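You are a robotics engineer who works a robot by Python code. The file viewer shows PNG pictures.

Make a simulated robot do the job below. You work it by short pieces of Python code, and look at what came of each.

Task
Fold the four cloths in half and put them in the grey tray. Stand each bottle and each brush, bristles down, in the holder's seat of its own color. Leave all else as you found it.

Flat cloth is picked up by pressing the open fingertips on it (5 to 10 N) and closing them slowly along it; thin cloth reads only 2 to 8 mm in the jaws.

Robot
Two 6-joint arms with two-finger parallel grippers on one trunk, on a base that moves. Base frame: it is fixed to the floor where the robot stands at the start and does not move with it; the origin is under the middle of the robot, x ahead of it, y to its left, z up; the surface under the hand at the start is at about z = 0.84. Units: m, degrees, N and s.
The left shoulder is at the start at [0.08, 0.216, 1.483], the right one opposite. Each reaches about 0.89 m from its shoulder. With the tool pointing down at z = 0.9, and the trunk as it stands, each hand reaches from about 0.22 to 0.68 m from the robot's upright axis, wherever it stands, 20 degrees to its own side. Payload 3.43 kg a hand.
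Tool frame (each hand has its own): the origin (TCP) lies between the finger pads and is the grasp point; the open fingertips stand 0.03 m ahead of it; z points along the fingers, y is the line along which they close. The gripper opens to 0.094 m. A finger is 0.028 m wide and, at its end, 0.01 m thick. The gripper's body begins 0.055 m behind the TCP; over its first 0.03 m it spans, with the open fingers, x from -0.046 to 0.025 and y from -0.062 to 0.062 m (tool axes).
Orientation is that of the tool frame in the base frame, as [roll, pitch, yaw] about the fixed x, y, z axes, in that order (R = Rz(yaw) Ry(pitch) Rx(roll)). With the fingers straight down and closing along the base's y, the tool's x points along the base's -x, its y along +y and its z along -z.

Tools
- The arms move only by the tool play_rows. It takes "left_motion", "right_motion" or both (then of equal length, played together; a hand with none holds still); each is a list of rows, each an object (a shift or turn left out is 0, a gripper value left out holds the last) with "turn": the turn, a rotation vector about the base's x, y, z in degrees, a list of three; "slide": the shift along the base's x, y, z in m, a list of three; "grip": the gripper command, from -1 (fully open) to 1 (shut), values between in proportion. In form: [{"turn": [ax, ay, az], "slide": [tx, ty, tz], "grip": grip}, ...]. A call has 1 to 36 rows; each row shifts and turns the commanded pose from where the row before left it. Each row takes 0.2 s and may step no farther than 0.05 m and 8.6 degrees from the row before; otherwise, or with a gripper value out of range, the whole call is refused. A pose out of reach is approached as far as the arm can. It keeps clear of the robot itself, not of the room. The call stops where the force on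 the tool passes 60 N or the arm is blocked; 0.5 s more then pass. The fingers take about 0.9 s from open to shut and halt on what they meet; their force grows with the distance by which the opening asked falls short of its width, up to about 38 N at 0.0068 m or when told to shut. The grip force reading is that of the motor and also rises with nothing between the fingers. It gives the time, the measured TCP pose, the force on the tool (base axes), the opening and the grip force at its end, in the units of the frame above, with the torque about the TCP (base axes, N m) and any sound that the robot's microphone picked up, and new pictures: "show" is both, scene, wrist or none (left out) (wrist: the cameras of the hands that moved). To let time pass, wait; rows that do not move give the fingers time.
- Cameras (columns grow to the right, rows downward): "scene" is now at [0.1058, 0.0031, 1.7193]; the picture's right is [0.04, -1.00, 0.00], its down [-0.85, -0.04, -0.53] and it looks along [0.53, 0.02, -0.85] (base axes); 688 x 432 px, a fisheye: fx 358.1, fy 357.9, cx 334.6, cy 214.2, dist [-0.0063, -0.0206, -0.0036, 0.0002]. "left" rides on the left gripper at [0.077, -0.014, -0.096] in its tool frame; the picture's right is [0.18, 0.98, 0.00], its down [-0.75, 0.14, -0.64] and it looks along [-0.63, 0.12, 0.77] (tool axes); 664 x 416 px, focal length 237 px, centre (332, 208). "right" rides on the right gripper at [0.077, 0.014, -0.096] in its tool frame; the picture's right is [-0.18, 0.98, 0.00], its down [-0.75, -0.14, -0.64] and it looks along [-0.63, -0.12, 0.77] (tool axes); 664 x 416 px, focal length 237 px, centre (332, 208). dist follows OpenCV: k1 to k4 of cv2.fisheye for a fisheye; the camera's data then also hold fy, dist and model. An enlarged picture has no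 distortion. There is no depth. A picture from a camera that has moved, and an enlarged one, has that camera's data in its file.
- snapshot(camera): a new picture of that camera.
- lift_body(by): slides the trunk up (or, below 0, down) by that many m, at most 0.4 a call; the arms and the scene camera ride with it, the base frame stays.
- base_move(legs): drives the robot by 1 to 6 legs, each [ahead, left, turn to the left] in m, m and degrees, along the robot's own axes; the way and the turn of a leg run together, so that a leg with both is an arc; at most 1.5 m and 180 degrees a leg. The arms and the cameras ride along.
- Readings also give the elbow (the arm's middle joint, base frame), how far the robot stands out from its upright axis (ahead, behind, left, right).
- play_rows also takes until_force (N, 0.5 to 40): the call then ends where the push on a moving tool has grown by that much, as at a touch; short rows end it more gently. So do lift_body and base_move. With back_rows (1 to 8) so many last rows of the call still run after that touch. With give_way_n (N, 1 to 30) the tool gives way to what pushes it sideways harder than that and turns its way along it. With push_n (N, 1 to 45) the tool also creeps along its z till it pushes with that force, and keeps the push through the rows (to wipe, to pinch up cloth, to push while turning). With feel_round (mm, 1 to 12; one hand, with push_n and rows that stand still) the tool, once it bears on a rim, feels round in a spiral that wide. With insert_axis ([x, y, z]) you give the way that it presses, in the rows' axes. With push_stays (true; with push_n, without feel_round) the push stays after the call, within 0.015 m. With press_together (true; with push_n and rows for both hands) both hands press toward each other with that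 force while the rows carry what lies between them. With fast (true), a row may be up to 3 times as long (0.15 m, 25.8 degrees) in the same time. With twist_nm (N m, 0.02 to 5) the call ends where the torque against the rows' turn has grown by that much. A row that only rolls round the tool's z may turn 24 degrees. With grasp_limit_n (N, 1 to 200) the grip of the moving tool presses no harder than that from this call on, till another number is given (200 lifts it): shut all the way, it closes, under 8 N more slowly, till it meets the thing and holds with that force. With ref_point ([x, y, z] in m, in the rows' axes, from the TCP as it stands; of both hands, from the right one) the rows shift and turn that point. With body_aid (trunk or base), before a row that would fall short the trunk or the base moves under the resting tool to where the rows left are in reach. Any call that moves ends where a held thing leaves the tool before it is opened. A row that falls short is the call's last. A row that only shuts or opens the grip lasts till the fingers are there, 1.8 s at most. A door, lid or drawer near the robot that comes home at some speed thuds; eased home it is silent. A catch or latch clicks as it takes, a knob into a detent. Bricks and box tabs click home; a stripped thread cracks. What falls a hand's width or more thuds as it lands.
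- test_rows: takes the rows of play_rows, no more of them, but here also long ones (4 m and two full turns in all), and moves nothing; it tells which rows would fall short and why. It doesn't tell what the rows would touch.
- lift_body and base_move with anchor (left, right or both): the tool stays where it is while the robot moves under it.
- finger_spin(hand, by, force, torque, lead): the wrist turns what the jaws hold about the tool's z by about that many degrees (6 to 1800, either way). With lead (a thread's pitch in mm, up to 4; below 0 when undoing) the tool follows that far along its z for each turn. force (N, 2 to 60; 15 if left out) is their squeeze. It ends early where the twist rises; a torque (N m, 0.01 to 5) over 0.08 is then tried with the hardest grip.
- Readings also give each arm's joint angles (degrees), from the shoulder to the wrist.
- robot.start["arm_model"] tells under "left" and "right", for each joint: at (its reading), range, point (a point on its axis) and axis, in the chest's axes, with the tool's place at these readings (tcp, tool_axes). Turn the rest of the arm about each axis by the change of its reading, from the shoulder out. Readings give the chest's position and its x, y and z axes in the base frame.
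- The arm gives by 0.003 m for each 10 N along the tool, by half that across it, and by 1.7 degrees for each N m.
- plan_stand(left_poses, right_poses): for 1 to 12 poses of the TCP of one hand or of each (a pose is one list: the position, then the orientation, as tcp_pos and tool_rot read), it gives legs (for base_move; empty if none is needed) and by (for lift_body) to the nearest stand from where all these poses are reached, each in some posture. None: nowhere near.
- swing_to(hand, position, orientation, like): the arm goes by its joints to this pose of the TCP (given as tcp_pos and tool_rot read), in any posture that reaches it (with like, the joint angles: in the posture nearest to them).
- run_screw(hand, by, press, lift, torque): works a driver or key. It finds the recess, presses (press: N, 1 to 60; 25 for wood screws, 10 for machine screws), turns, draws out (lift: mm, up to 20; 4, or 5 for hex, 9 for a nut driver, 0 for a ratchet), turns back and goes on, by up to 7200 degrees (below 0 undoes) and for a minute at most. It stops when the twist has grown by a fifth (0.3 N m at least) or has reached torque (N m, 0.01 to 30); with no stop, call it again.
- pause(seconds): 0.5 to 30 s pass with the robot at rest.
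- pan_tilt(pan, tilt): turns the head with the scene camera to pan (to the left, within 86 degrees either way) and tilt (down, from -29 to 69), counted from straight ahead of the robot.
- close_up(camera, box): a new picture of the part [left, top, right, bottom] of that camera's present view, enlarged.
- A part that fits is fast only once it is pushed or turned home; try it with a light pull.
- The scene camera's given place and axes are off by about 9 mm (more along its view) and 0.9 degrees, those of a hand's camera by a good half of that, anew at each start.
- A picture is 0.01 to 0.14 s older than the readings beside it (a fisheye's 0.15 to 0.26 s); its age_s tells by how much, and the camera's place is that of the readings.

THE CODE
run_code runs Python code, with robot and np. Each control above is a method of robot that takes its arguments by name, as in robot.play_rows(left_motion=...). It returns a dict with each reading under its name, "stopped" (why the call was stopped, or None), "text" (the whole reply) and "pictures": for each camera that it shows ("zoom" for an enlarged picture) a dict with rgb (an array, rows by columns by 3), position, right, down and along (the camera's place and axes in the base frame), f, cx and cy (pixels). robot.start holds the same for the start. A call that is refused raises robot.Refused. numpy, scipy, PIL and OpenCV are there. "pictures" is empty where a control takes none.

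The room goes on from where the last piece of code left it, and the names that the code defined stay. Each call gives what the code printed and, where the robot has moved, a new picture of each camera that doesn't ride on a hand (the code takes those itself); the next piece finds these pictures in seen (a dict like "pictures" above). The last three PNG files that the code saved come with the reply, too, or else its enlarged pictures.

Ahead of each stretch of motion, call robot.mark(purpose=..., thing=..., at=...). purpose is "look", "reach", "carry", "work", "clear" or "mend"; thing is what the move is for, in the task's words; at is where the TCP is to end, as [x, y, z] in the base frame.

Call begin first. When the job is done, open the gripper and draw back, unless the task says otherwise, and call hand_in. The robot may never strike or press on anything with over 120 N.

Request:
begin()

```text
The code runs in /workdir/runs/start0.
clock: 0.0
left_tcp_pos: [0.4358, 0.1495, 1.0134]
left_tool_rot: [179.9, 0.0, 179.9]
left_force: [0.0, 0.0, 0.0]
left_ft_torque: [0.0, 0.0, 0.0]
left_opening: 0.094
left_grip_force: 0.0
left_joint angles: [-10.6, 3.1, 0.0, 111.0, -0.1, -114.1, 10.4]
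left_elbow: [0.136, 0.205, 1.123]
right_tcp_pos: [0.5799, -0.2666, 1.0667]
right_tool_rot: [-180.0, 0.0, -180.0]
right_force: [0.0, 0.0, 0.0]
right_ft_torque: [0.0, 0.0, 0.0]
right_opening: 0.094
right_grip_force: 0.1
right_joint angles: [5.8, 26.9, 0.0, 87.2, 0.0, -114.1, -5.8]
right_elbow: [0.276, -0.236, 1.176]
trunk travel left (down, up): [-0.814, 0.026]
robot x, y, heading: [0.0038, -0.0011, -0.0]
stands out: [0.63, 0.33, 0.3, 0.33]
chest position: [0.0003, 0.0, 1.4824]
chest axes: [[1.0, 0.0, -0.0002], [0.0, 1.0, 0.0], [0.0002, 0.0, 1.0]]
head pan, tilt: [2.4, 58.2]
at 0 s; pictures: scene
```

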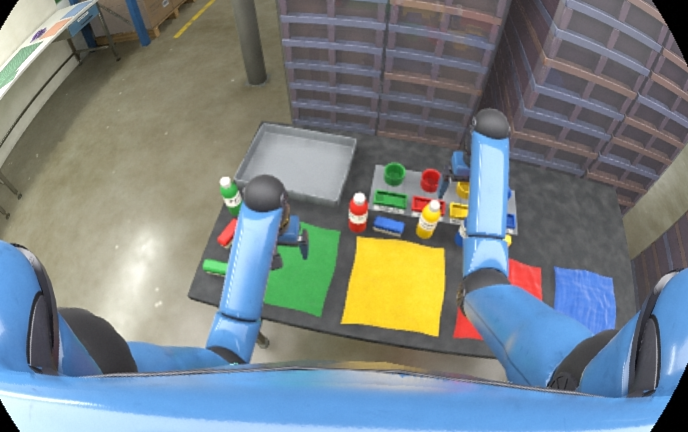

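```python
import json
from PIL import Image
print(robot.start.keys())
print(robot.start['arm_model'])
for k,v in robot.start['pictures']['scene'].items():
    if k!='rgb': print(k,v)
def save(p,name,scale=1):
    im=Image.fromarray(p['rgb'])
    if scale!=1: im=im.resize((int(im.width*scale),int(im.height*scale)),Image.LANCZOS)
    im.save(name)
s=robot.snapshot(camera='scene')
print(s.keys())
P0=s['pictures']['scene']
save(P0,'scene.png',2)
l=robot.snapshot(camera='left'); r=robot.snapshot(camera='right')
L0=l['pictures']['left'];R0=r['pictures']['right']
save(L0,'l.png',2);save(R0,'r.png',2)
```

```text
dict_keys(['stopped', 'text', 'clock', 'left_tcp_pos', 'left_tool_rot', 'left_force', 'left_ft_torque', 'left_opening', 'left_grip_force', 'left_joint angles', 'left_elbow', 'right_tcp_pos', 'right_tool_rot', 'right_force', 'right_ft_torque', 'right_opening', 'right_grip_force', 'right_joint angles', 'right_elbow', 'trunk travel left (down, up)', 'robot x, y, heading', 'stands out', 'chest position', 'chest axes', 'head pan, tilt', 'pictures', 'arm_model'])
{'left': {'at': [-10.57, 3.1, 0.0, 111.04, -0.08, -114.09, 10.41], 'range': [[-107.0, 107.0], [-66.0, 124.0], [0.0, 0.0], [2.0, 147.0], [-164.0, 164.0], [-115.0, 115.0], [-172.0, 172.0]], 'point': [[0.0796, 0.2157, 0.1021], [0.0796, 0.2157, 0.0002], [0.0854, 0.2146, -0.1083], [0.1353, 0.2053, -0.3597], [0.2413, 0.1855, -0.3519], [0.435, 0.1493, -0.2635], [0.4351, 0.1494, -0.3335]], 'axis': [[-0.0002, 0.0, 1.0], [-0.1835, -0.983, 0.0], [0.0, 0.0, 0.0], [-0.1835, -0.983, 0.0], [-0.897, 0.1674, -0.4092], [-0.1829, -0.9831, -0.0012], [-0.0013, -0.001, 1.0]], 'slides': [False, False, False, False, False, False, False], 'tcp': [0.4353, 0.1496, -0.4685], 'tool_axes': [[-1.0, 0.0022, -0.0013], [0.0022, 1.0, 0.001], [0.0013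, 0.001, -1.0]]}, 'right': {'at': [5.82, 26.93, 0.0, 87.16, 0.0, -114.06, -5.81], 'range': [[-107.0, 107.0], [-66.0, 124.0], [0.0, 0.0], [2.0, 147.0], [-164.0, 164.0], [-115.0, 115.0], [-172.0, 172.0]], 'point': [[0.0796, -0.2156, 0.1021], [0.0796, -0.2156, 0.0002], [0.1287, -0.2206, -0.0967], [0.2758, -0.2356, -0.3061], [0.3832, -0.2465, -0.2984], [0.5793, -0.2665, -0.2102], [0.5793, -0.2665, -0.2802]], 'axis': [[0.0002, 0.0, -1.0], [-0.1014, -0.9948, 0.0], [0.0, 0.0, 0.0], [-0.1014, -0.9948, 0.0], [0.9081, -0.0926, 0.4084], [-0.1014, -0.9948, 0.0], [0.0008, -0.0001, -1.0]], 'slides': [False, False, False, False, False, False, False], 'tcp': [0.5794, -0.2665, -0.4152], 'tool_axes': [[-1.0, 0.0002, -0.0008], [0.0002, 1.0, -0.0001], [0.0008, -0.0001, -1.0]]}}
position [0.1058 0.0031 1.7193]
right [ 0.0425 -0.9991  0.    ]
down [-0.8492 -0.0361 -0.5268]
along [ 0.5264  0.0224 -0.85  ]
f 358.1
cx 334.6
cy 214.2
fy 357.9
dist [-0.0063 -0.0206 -0.0036  0.0002]
model fisheye
age_s 0.21
dict_keys(['stopped', 'text', 'taken', 'pictures'])
at 0 s; pictures: scene.png, l.png, r.png
```

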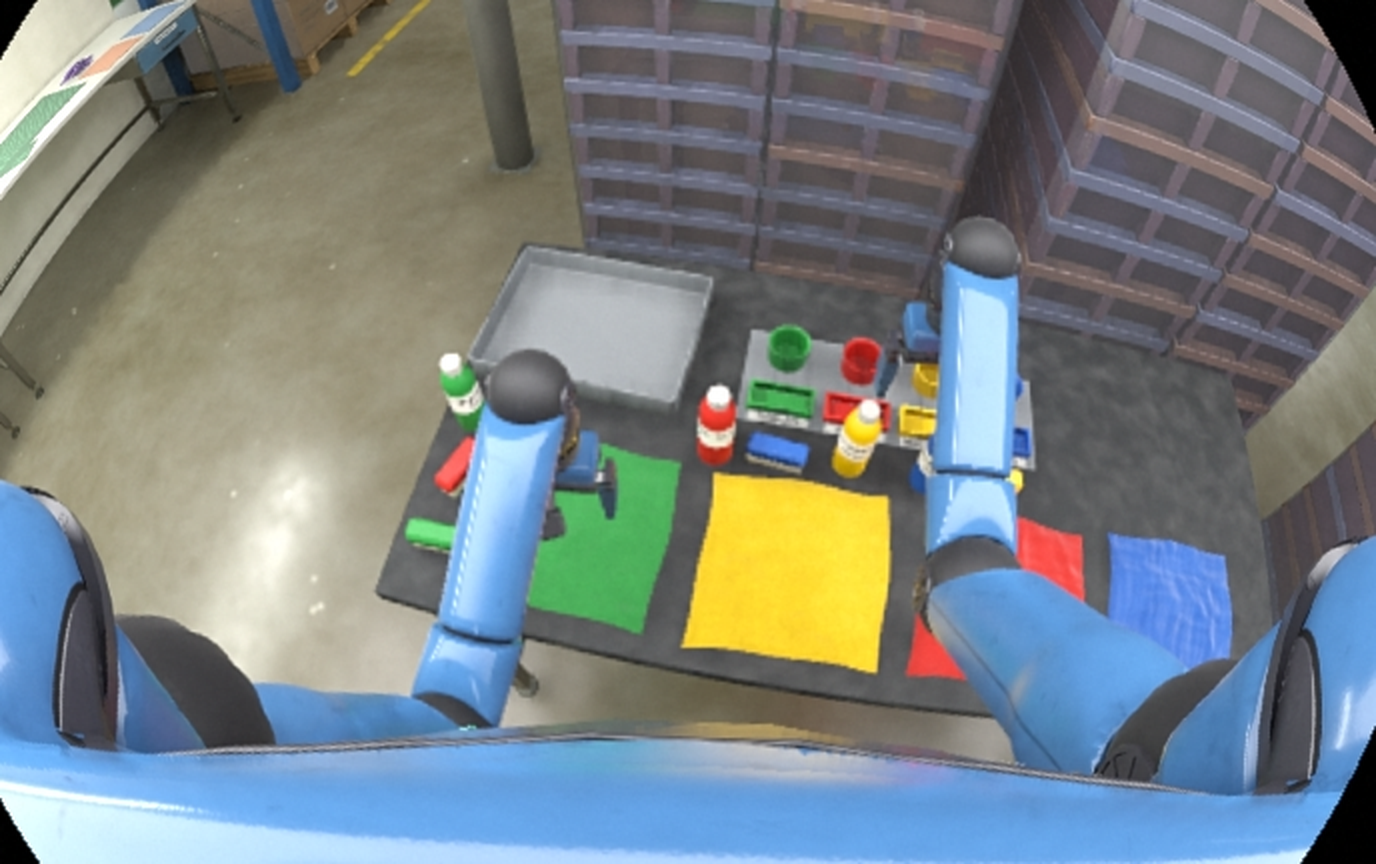

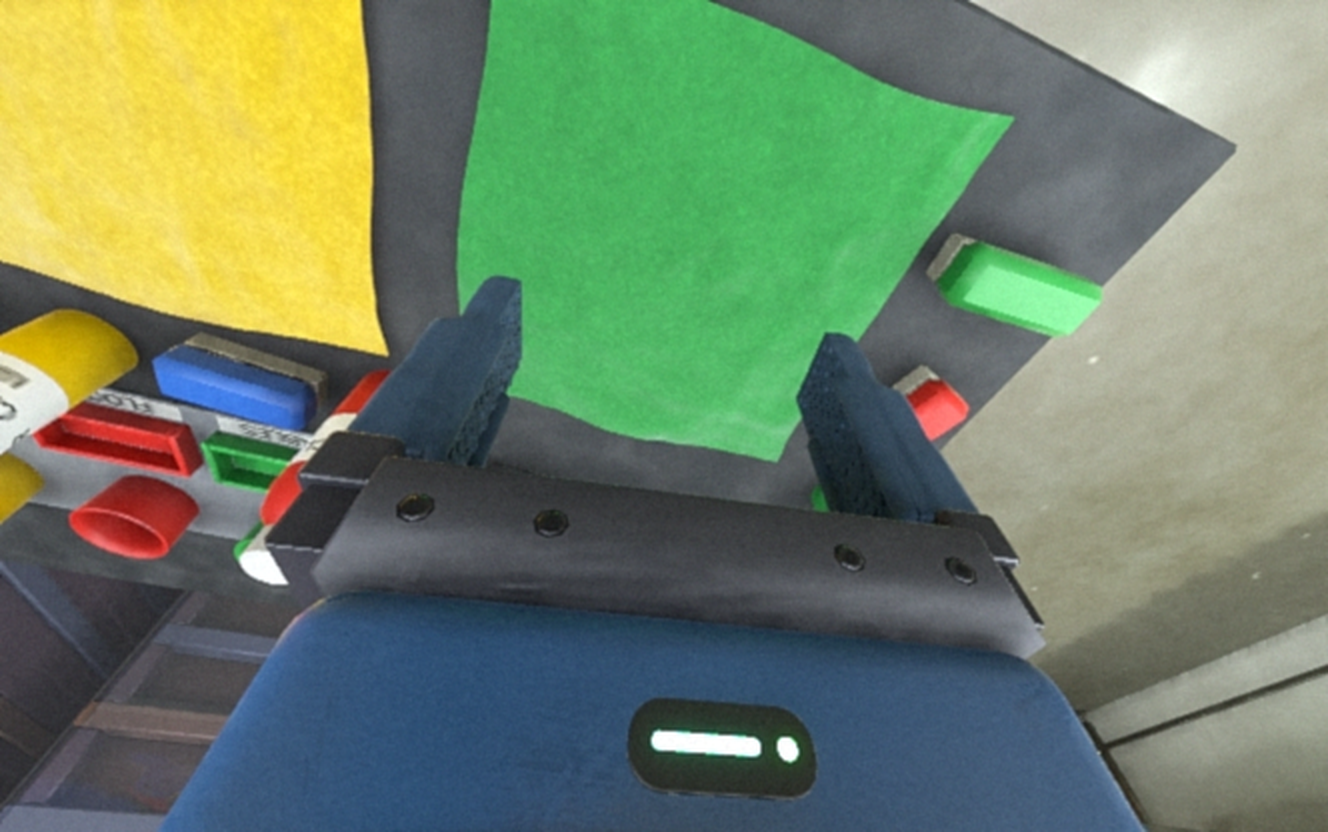

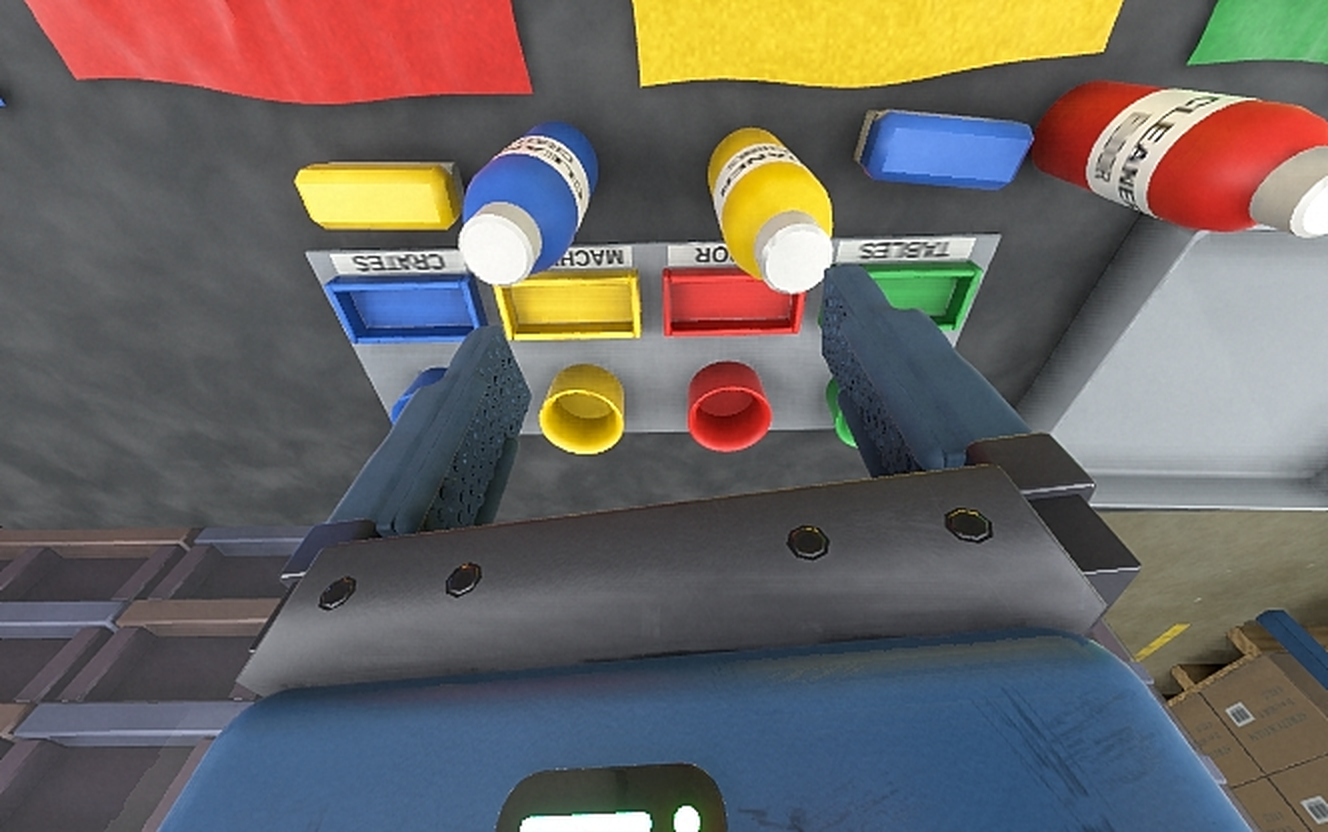

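```python
import cv2
from scipy.spatial.transform import Rotation as Rot
from PIL import ImageDraw
def proj(p,X):
    X=np.asarray(X,float); d=X-np.array(p['position'])
    x=d@np.array(p['right']); y=d@np.array(p['down']); z=d@np.array(p['along'])
    if p.get('model')=='fisheye':
        r=np.hypot(x,y); th=np.arctan2(r,z); k=p['dist']
        td=th*(1+k[0]*th**2+k[1]*th**4+k[2]*th**6+k[3]*th**8)
        s=td/np.maximum(r,1e-9)
        return np.stack([p['cx']+p['f']*x*s,p['cy']+p.get('fy',p['f'])*y*s],-1)
    z=np.where(z>1e-3,z,1e-3)
    return np.stack([p['cx']+p['f']*x/z,p['cy']+p.get('fy',p['f'])*y/z],-1)
def ray(p,u,v):
    a=(u-p['cx'])/p['f']; b=(v-p['cy'])/p.get('fy',p['f'])
    if p.get('model')=='fisheye':
        td=np.hypot(a,b); th=td; k=p['dist']
        for _ in range(20): th=td/(1+k[0]*th**2+k[1]*th**4+k[2]*th**6+k[3]*th**8)
        s=np.sin(th)/max(td,1e-9); c=np.array([a*s,b*s,np.cos(th)])
    else: c=np.array([a,b,1.])
    d=c[0]*np.array(p['right'])+c[1]*np.array(p['down'])+c[2]*np.array(p['along'])
    return d/np.linalg.norm(d)
def onz(p,u,v,z):
    d=ray(p,u,v); o=np.array(p['position']); return o+d*(z-o[2])/d[2]
def tri(obs):
    A=np.zeros((3,3));b=np.zeros(3)
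    for p,u,v in obs:
        d=ray(p,u,v);M=np.eye(3)-np.outer(d,d);A+=M;b+=M@np.array(p['position'])
    X=np.linalg.solve(A,b)
    return X,[np.round(proj(p,X)-[u,v],1) for p,u,v in obs]
def ortho(p,z,xr,yr,res=0.001,name=None,grid=0.05,marks=()):
    xs=np.arange(xr[1],xr[0],-res); ys=np.arange(yr[1],yr[0],-res)
    X=np.stack(list(np.meshgrid(xs,ys,indexing='ij'))+[np.full((len(xs),len(ys)),z)],-1)
    uv=proj(p,X).astype(np.float32)
    im=cv2.remap(p['rgb'],uv[...,0],uv[...,1],cv2.INTER_CUBIC)
    if name:
        I=Image.fromarray(im.copy()); D=ImageDraw.Draw(I,'RGBA')
        if grid:
            for x in np.arange(np.ceil(xr[0]/grid)*grid,xr[1],grid):
                r=(xr[1]-x)/res; D.line([(0,r),(I.width,r)],fill=(255,255,255,70)); D.text((2,r),f'{x:.2f}',fill=(0,255,255,255))
            for y in np.arange(np.ceil(yr[0]/grid)*grid,yr[1],grid):
                c=(yr[1]-y)/res; D.line([(c,0),(c,I.height)],fill=(255,255,255,70)); D.text((c+2,2),f'{y:.2f}',fill=(0,255,255,255))
        for m in marks:
            r=(xr[1]-m[0])/res;c=(yr[1]-m[1])/res; D.ellipse([c-3,r-3,c+3,r+3],outline=(255,0,255,255))
        I.save(name)
    return im
ortho(P0,0.84,(0.15,0.95),(-0.95,0.55),0.001,'o1.png')
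ortho(R0,0.84,(0.35,0.95),(-0.65,0.25),0.0007,'o2.png')
ortho(L0,0.84,(0.15,0.8),(-0.35,0.5),0.0007,'o3.png')
for p in (L0,R0): print({k:v for k,v in p.items() if k!='rgb'})
```

```text
{'position': array([0.3586, 0.1353, 1.1104]), 'right': array([-0.1824,  0.9832,  0.0011]), 'down': array([0.7536, 0.1391, 0.6425]), 'along': array([ 0.6315,  0.118 , -0.7663]), 'f': 236.6, 'cx': 332.0, 'cy': 208.0, 'age_s': 0.12}
{'position': array([ 0.5032, -0.2513,  1.1631]), 'right': array([ 0.184,  0.983, -0.   ]), 'down': array([ 0.7538, -0.1411,  0.6419]), 'along': array([ 0.631 , -0.1181, -0.7668]), 'f': 236.6, 'cx': 332.0, 'cy': 208.0, 'age_s': 0.123}
at 0 s; pictures: o1.png, o2.png, o3.png
```

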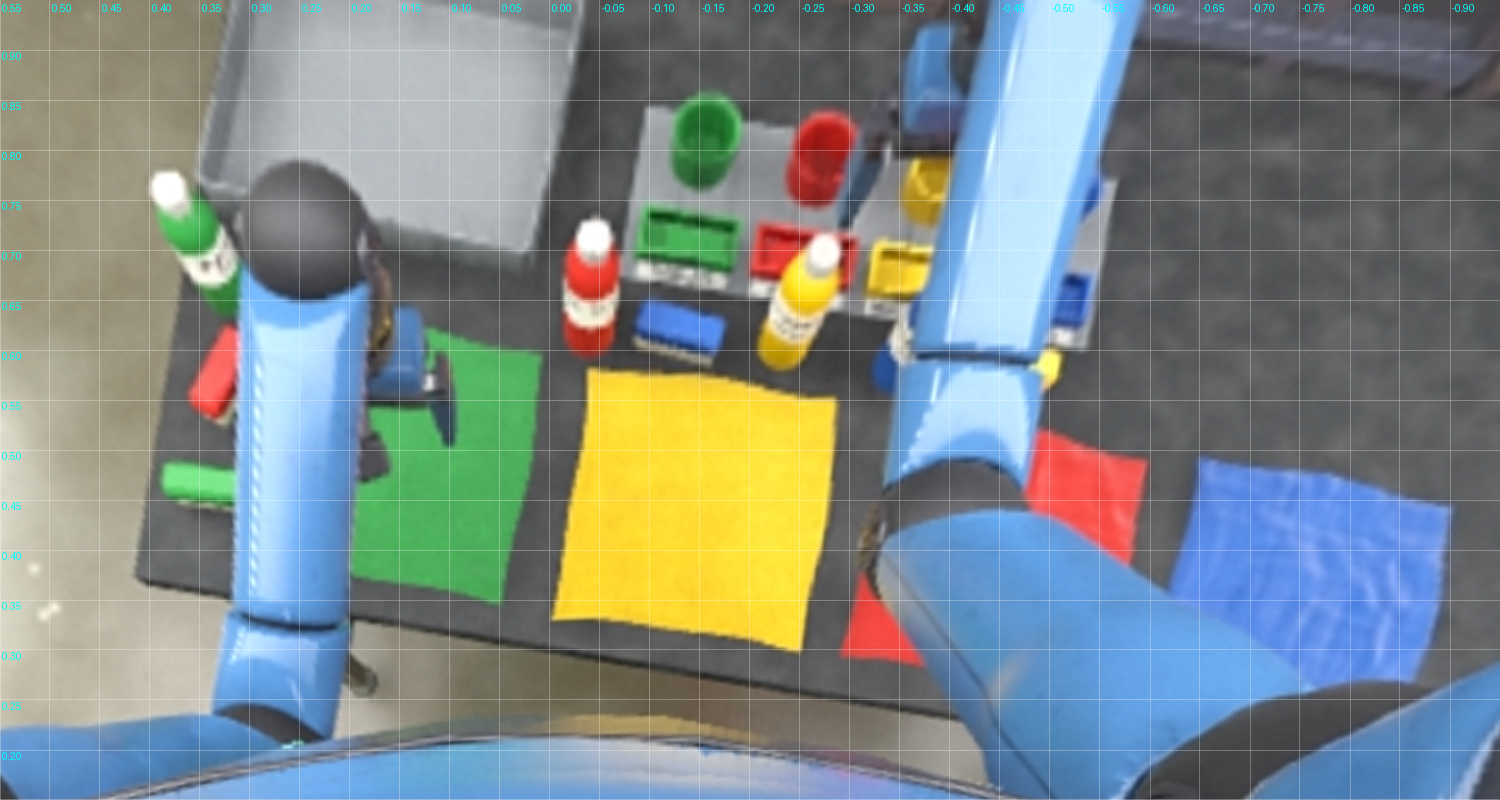

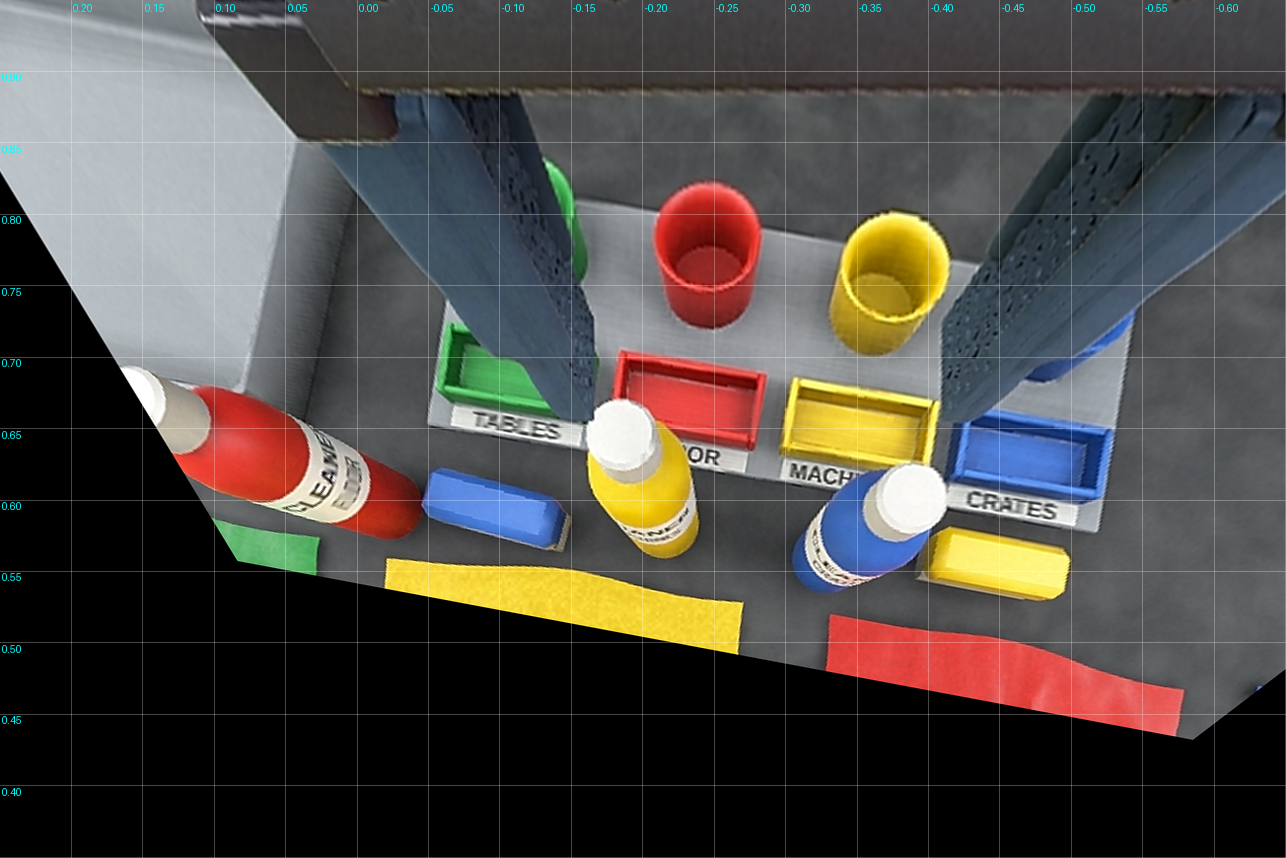

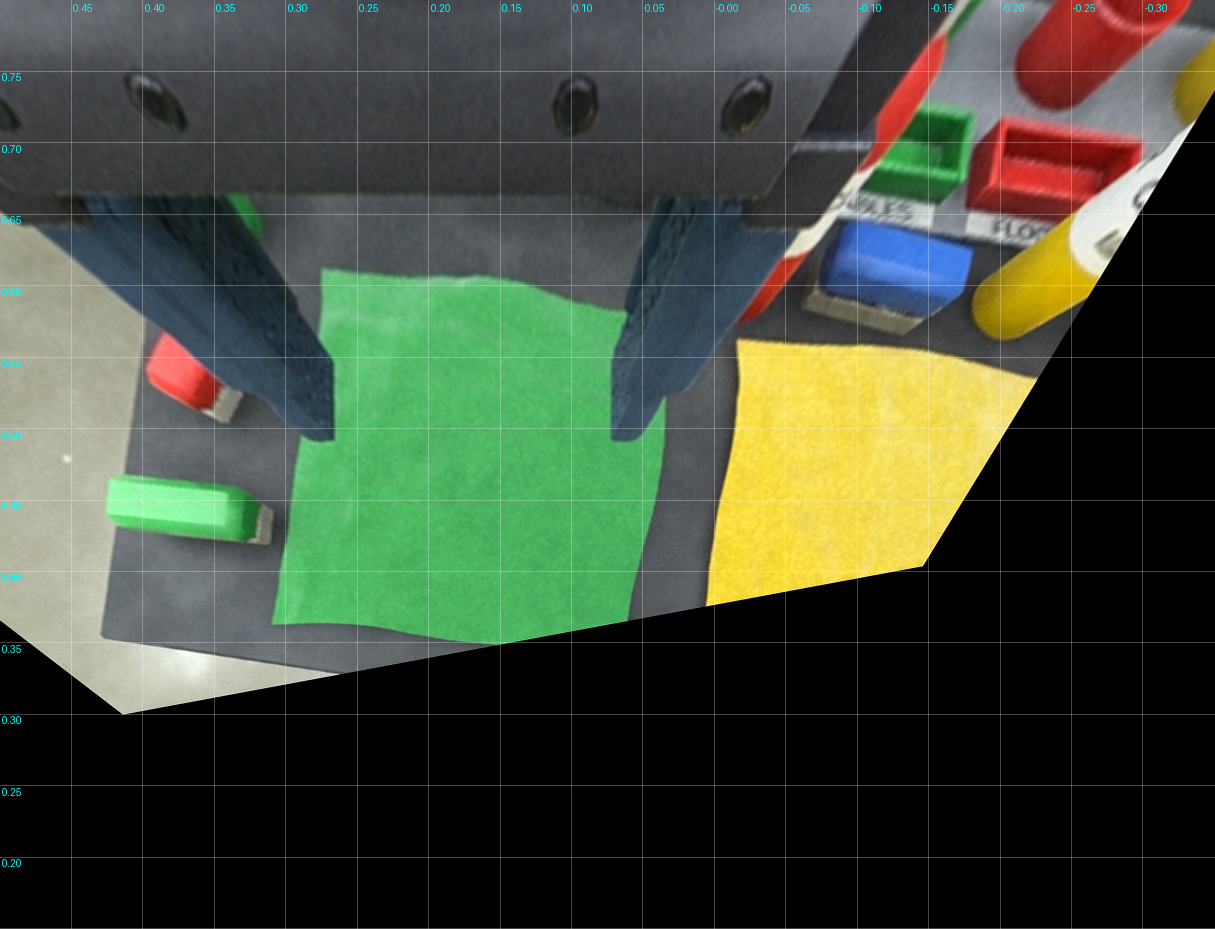

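```python
def zoom(cam,box,name=None):
    z=robot.close_up(camera=cam,box=list(box))['pictures']['zoom']
    if name: save(z,name)
    return z
Z1=zoom('scene',[220,110,370,215],'z1.png')
Z2=zoom('scene',[335,150,485,255],'z2.png')
Z3=zoom('scene',[175,165,345,325],'z3.png')
for z in (Z1,Z2,Z3): print(z['rgb'].shape,{k:v for k,v in z.items() if k!='rgb'})
```

```text
(688, 688, 3) {'position': array([0.1058, 0.0031, 1.7193]), 'right': array([ 0.0425, -0.9991,  0.    ]), 'down': array([-0.8492, -0.0361, -0.5268]), 'along': array([ 0.5264,  0.0224, -0.85  ]), 'f': 1547.6, 'cx': 529.5, 'cy': 583.1, 'age_s': 0.21}
(688, 688, 3) {'position': array([0.1058, 0.0031, 1.7193]), 'right': array([ 0.0425, -0.9991,  0.    ]), 'down': array([-0.8492, -0.0361, -0.5268]), 'along': array([ 0.5264,  0.0224, -0.85  ]), 'f': 1523.2, 'cx': -2.1, 'cy': 398.3, 'age_s': 0.21}
(688, 688, 3) {'position': array([0.1058, 0.0031, 1.7193]), 'right': array([ 0.0425, -0.9991,  0.    ]), 'down': array([-0.8492, -0.0361, -0.5268]), 'along': array([ 0.5264,  0.0224, -0.85  ]), 'f': 1303.9, 'cx': 648.8, 'cy': 215.4, 'age_s': 0.21}
at 0 s; pictures: z1.png, z2.png, z3.png
```

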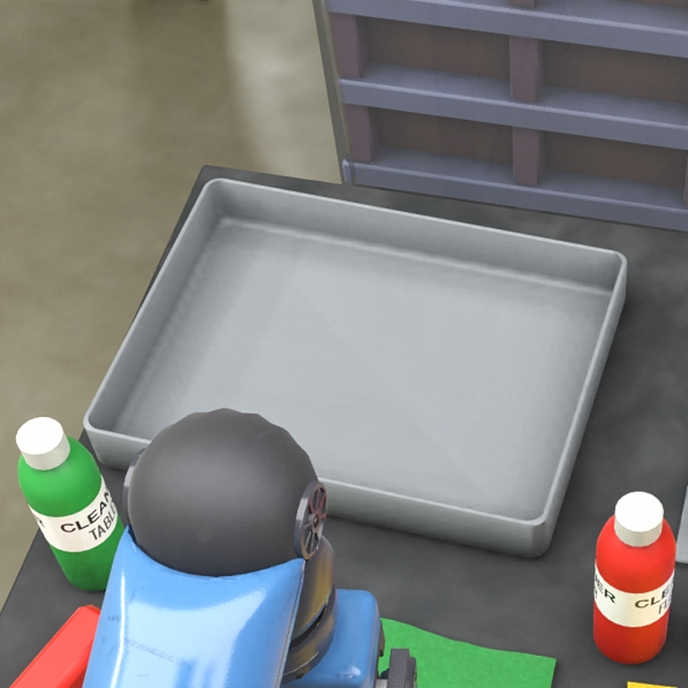

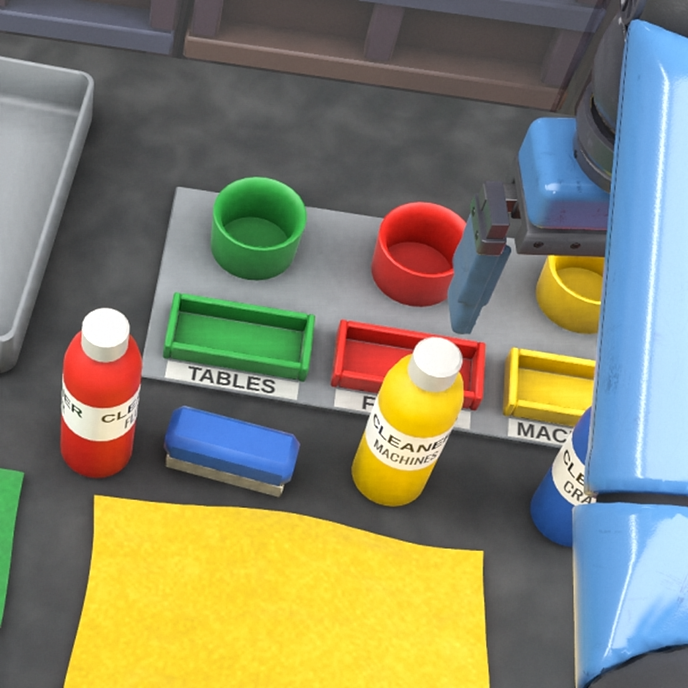

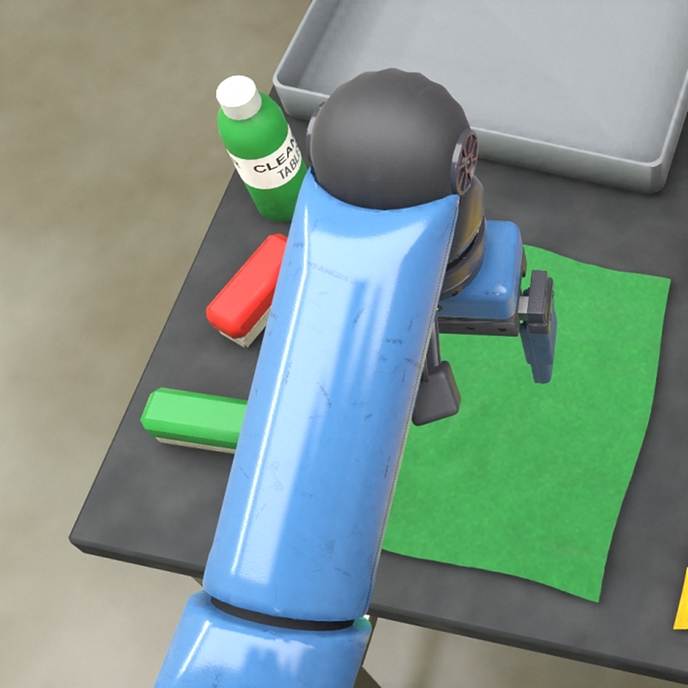

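```python
def tiles(cam,boxes):
    return [zoom(cam,b) for b in boxes]
def mosaic(ps,z,xr,yr,res=0.0005,name=None,grid=0.05,marks=()):
    xs=np.arange(xr[1],xr[0],-res); ys=np.arange(yr[1],yr[0],-res)
    X=np.stack(list(np.meshgrid(xs,ys,indexing='ij'))+[np.full((len(xs),len(ys)),z)],-1)
    out=np.zeros(X.shape[:2]+(3,),np.uint8); best=np.full(X.shape[:2],0.0)
    for p in ps:
        uv=proj(p,X).astype(np.float32); h,w=p['rgb'].shape[:2]
        m=np.minimum(np.minimum(uv[...,0],w-1-uv[...,0]),np.minimum(uv[...,1],h-1-uv[...,1]))
        sc=np.where(m>0,p['f']+np.minimum(m,300)*3,0)
        im=cv2.remap(p['rgb'],uv[...,0],uv[...,1],cv2.INTER_LINEAR)
        k=sc>best; out[k]=im[k]; best[k]=sc[k]
    if name:
        I=Image.fromarray(out.copy()); D=ImageDraw.Draw(I,'RGBA')
        if grid:
            for x in np.arange(np.ceil(xr[0]/grid)*grid,xr[1],grid):
                r=(xr[1]-x)/res; D.line([(0,r),(I.width,r)],fill=(255,255,255,70)); D.text((2,r),f'{x:.2f}',fill=(0,255,255,255))
            for y in np.arange(np.ceil(yr[0]/grid)*grid,yr[1],grid):
                c=(yr[1]-y)/res; D.line([(c,0),(c,I.height)],fill=(255,255,255,70)); D.text((c+2,2),f'{y:.2f}',fill=(0,255,255,255))
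        for m in marks:
            r=(xr[1]-m[0])/res;c=(yr[1]-m[1])/res; D.ellipse([c-3,r-3,c+3,r+3],outline=(255,0,255,255))
        I.save(name)
    return out
RT=tiles('right',[[x,y,x+180,y+150] for x in (0,160,320,484) for y in (0,120)])
LT=tiles('left',[[x,y,x+180,y+160] for x in (0,160,320,484) for y in (0,140)])
ST=tiles('scene',[[x,y,x+130,y+130] for x in (170,280,390,500) for y in (110,230)])
save(RT[2],'a.png');save(RT[4],'b.png');save(LT[1],'c.png')
for z in (RT[2],LT[1]): print(z['rgb'].shape,{k:v for k,v in z.items() if k!='rgb'})
```

```text
(416, 664, 3) {'position': array([ 0.5032, -0.2513,  1.1631]), 'right': array([ 0.184,  0.983, -0.   ]), 'down': array([ 0.7538, -0.1411,  0.6419]), 'along': array([ 0.631 , -0.1181, -0.7668]), 'f': 656.1, 'cx': 559.4, 'cy': 576.9, 'age_s': 0.123}
(416, 664, 3) {'position': array([0.3586, 0.1353, 1.1104]), 'right': array([-0.1824,  0.9832,  0.0011]), 'down': array([0.7536, 0.1391, 0.6425]), 'along': array([ 0.6315,  0.118 , -0.7663]), 'f': 615.1, 'cx': 863.2, 'cy': 176.8, 'age_s': 0.12}
at 0 s; pictures: a.png, b.png, c.png
```

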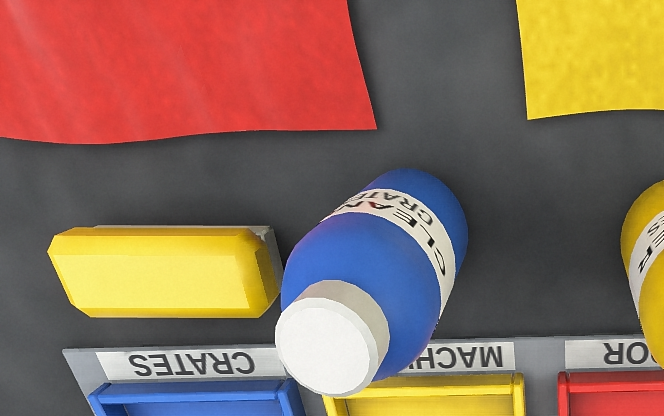

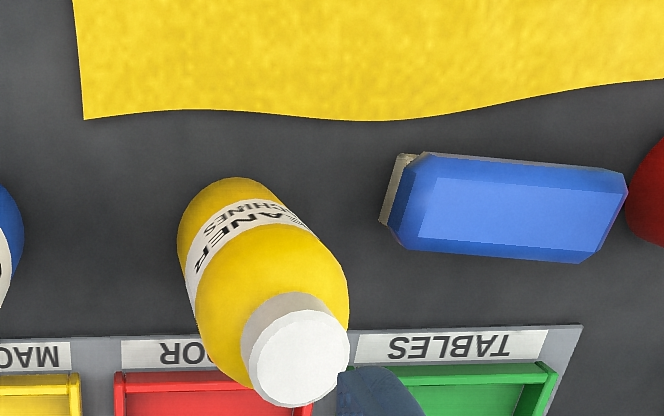

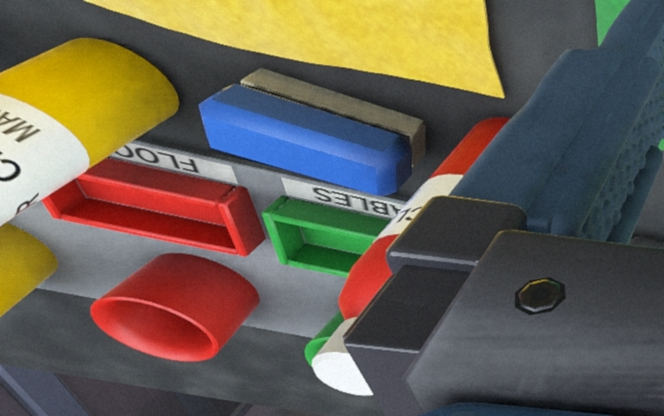

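```python
mosaic(ST+[Z1,Z2,Z3],0.84,(0.15,1.1),(-1.0,0.5),0.001,'o1.png');
mosaic(RT,0.84,(0.42,0.9),(-0.62,0.13),0.0005,'o2.png');
mosaic(LT,0.84,(0.3,0.8),(-0.3,0.45),0.0005,'o3.png');
```

```text
at 0 s; pictures: o1.png, o2.png, o3.png
```

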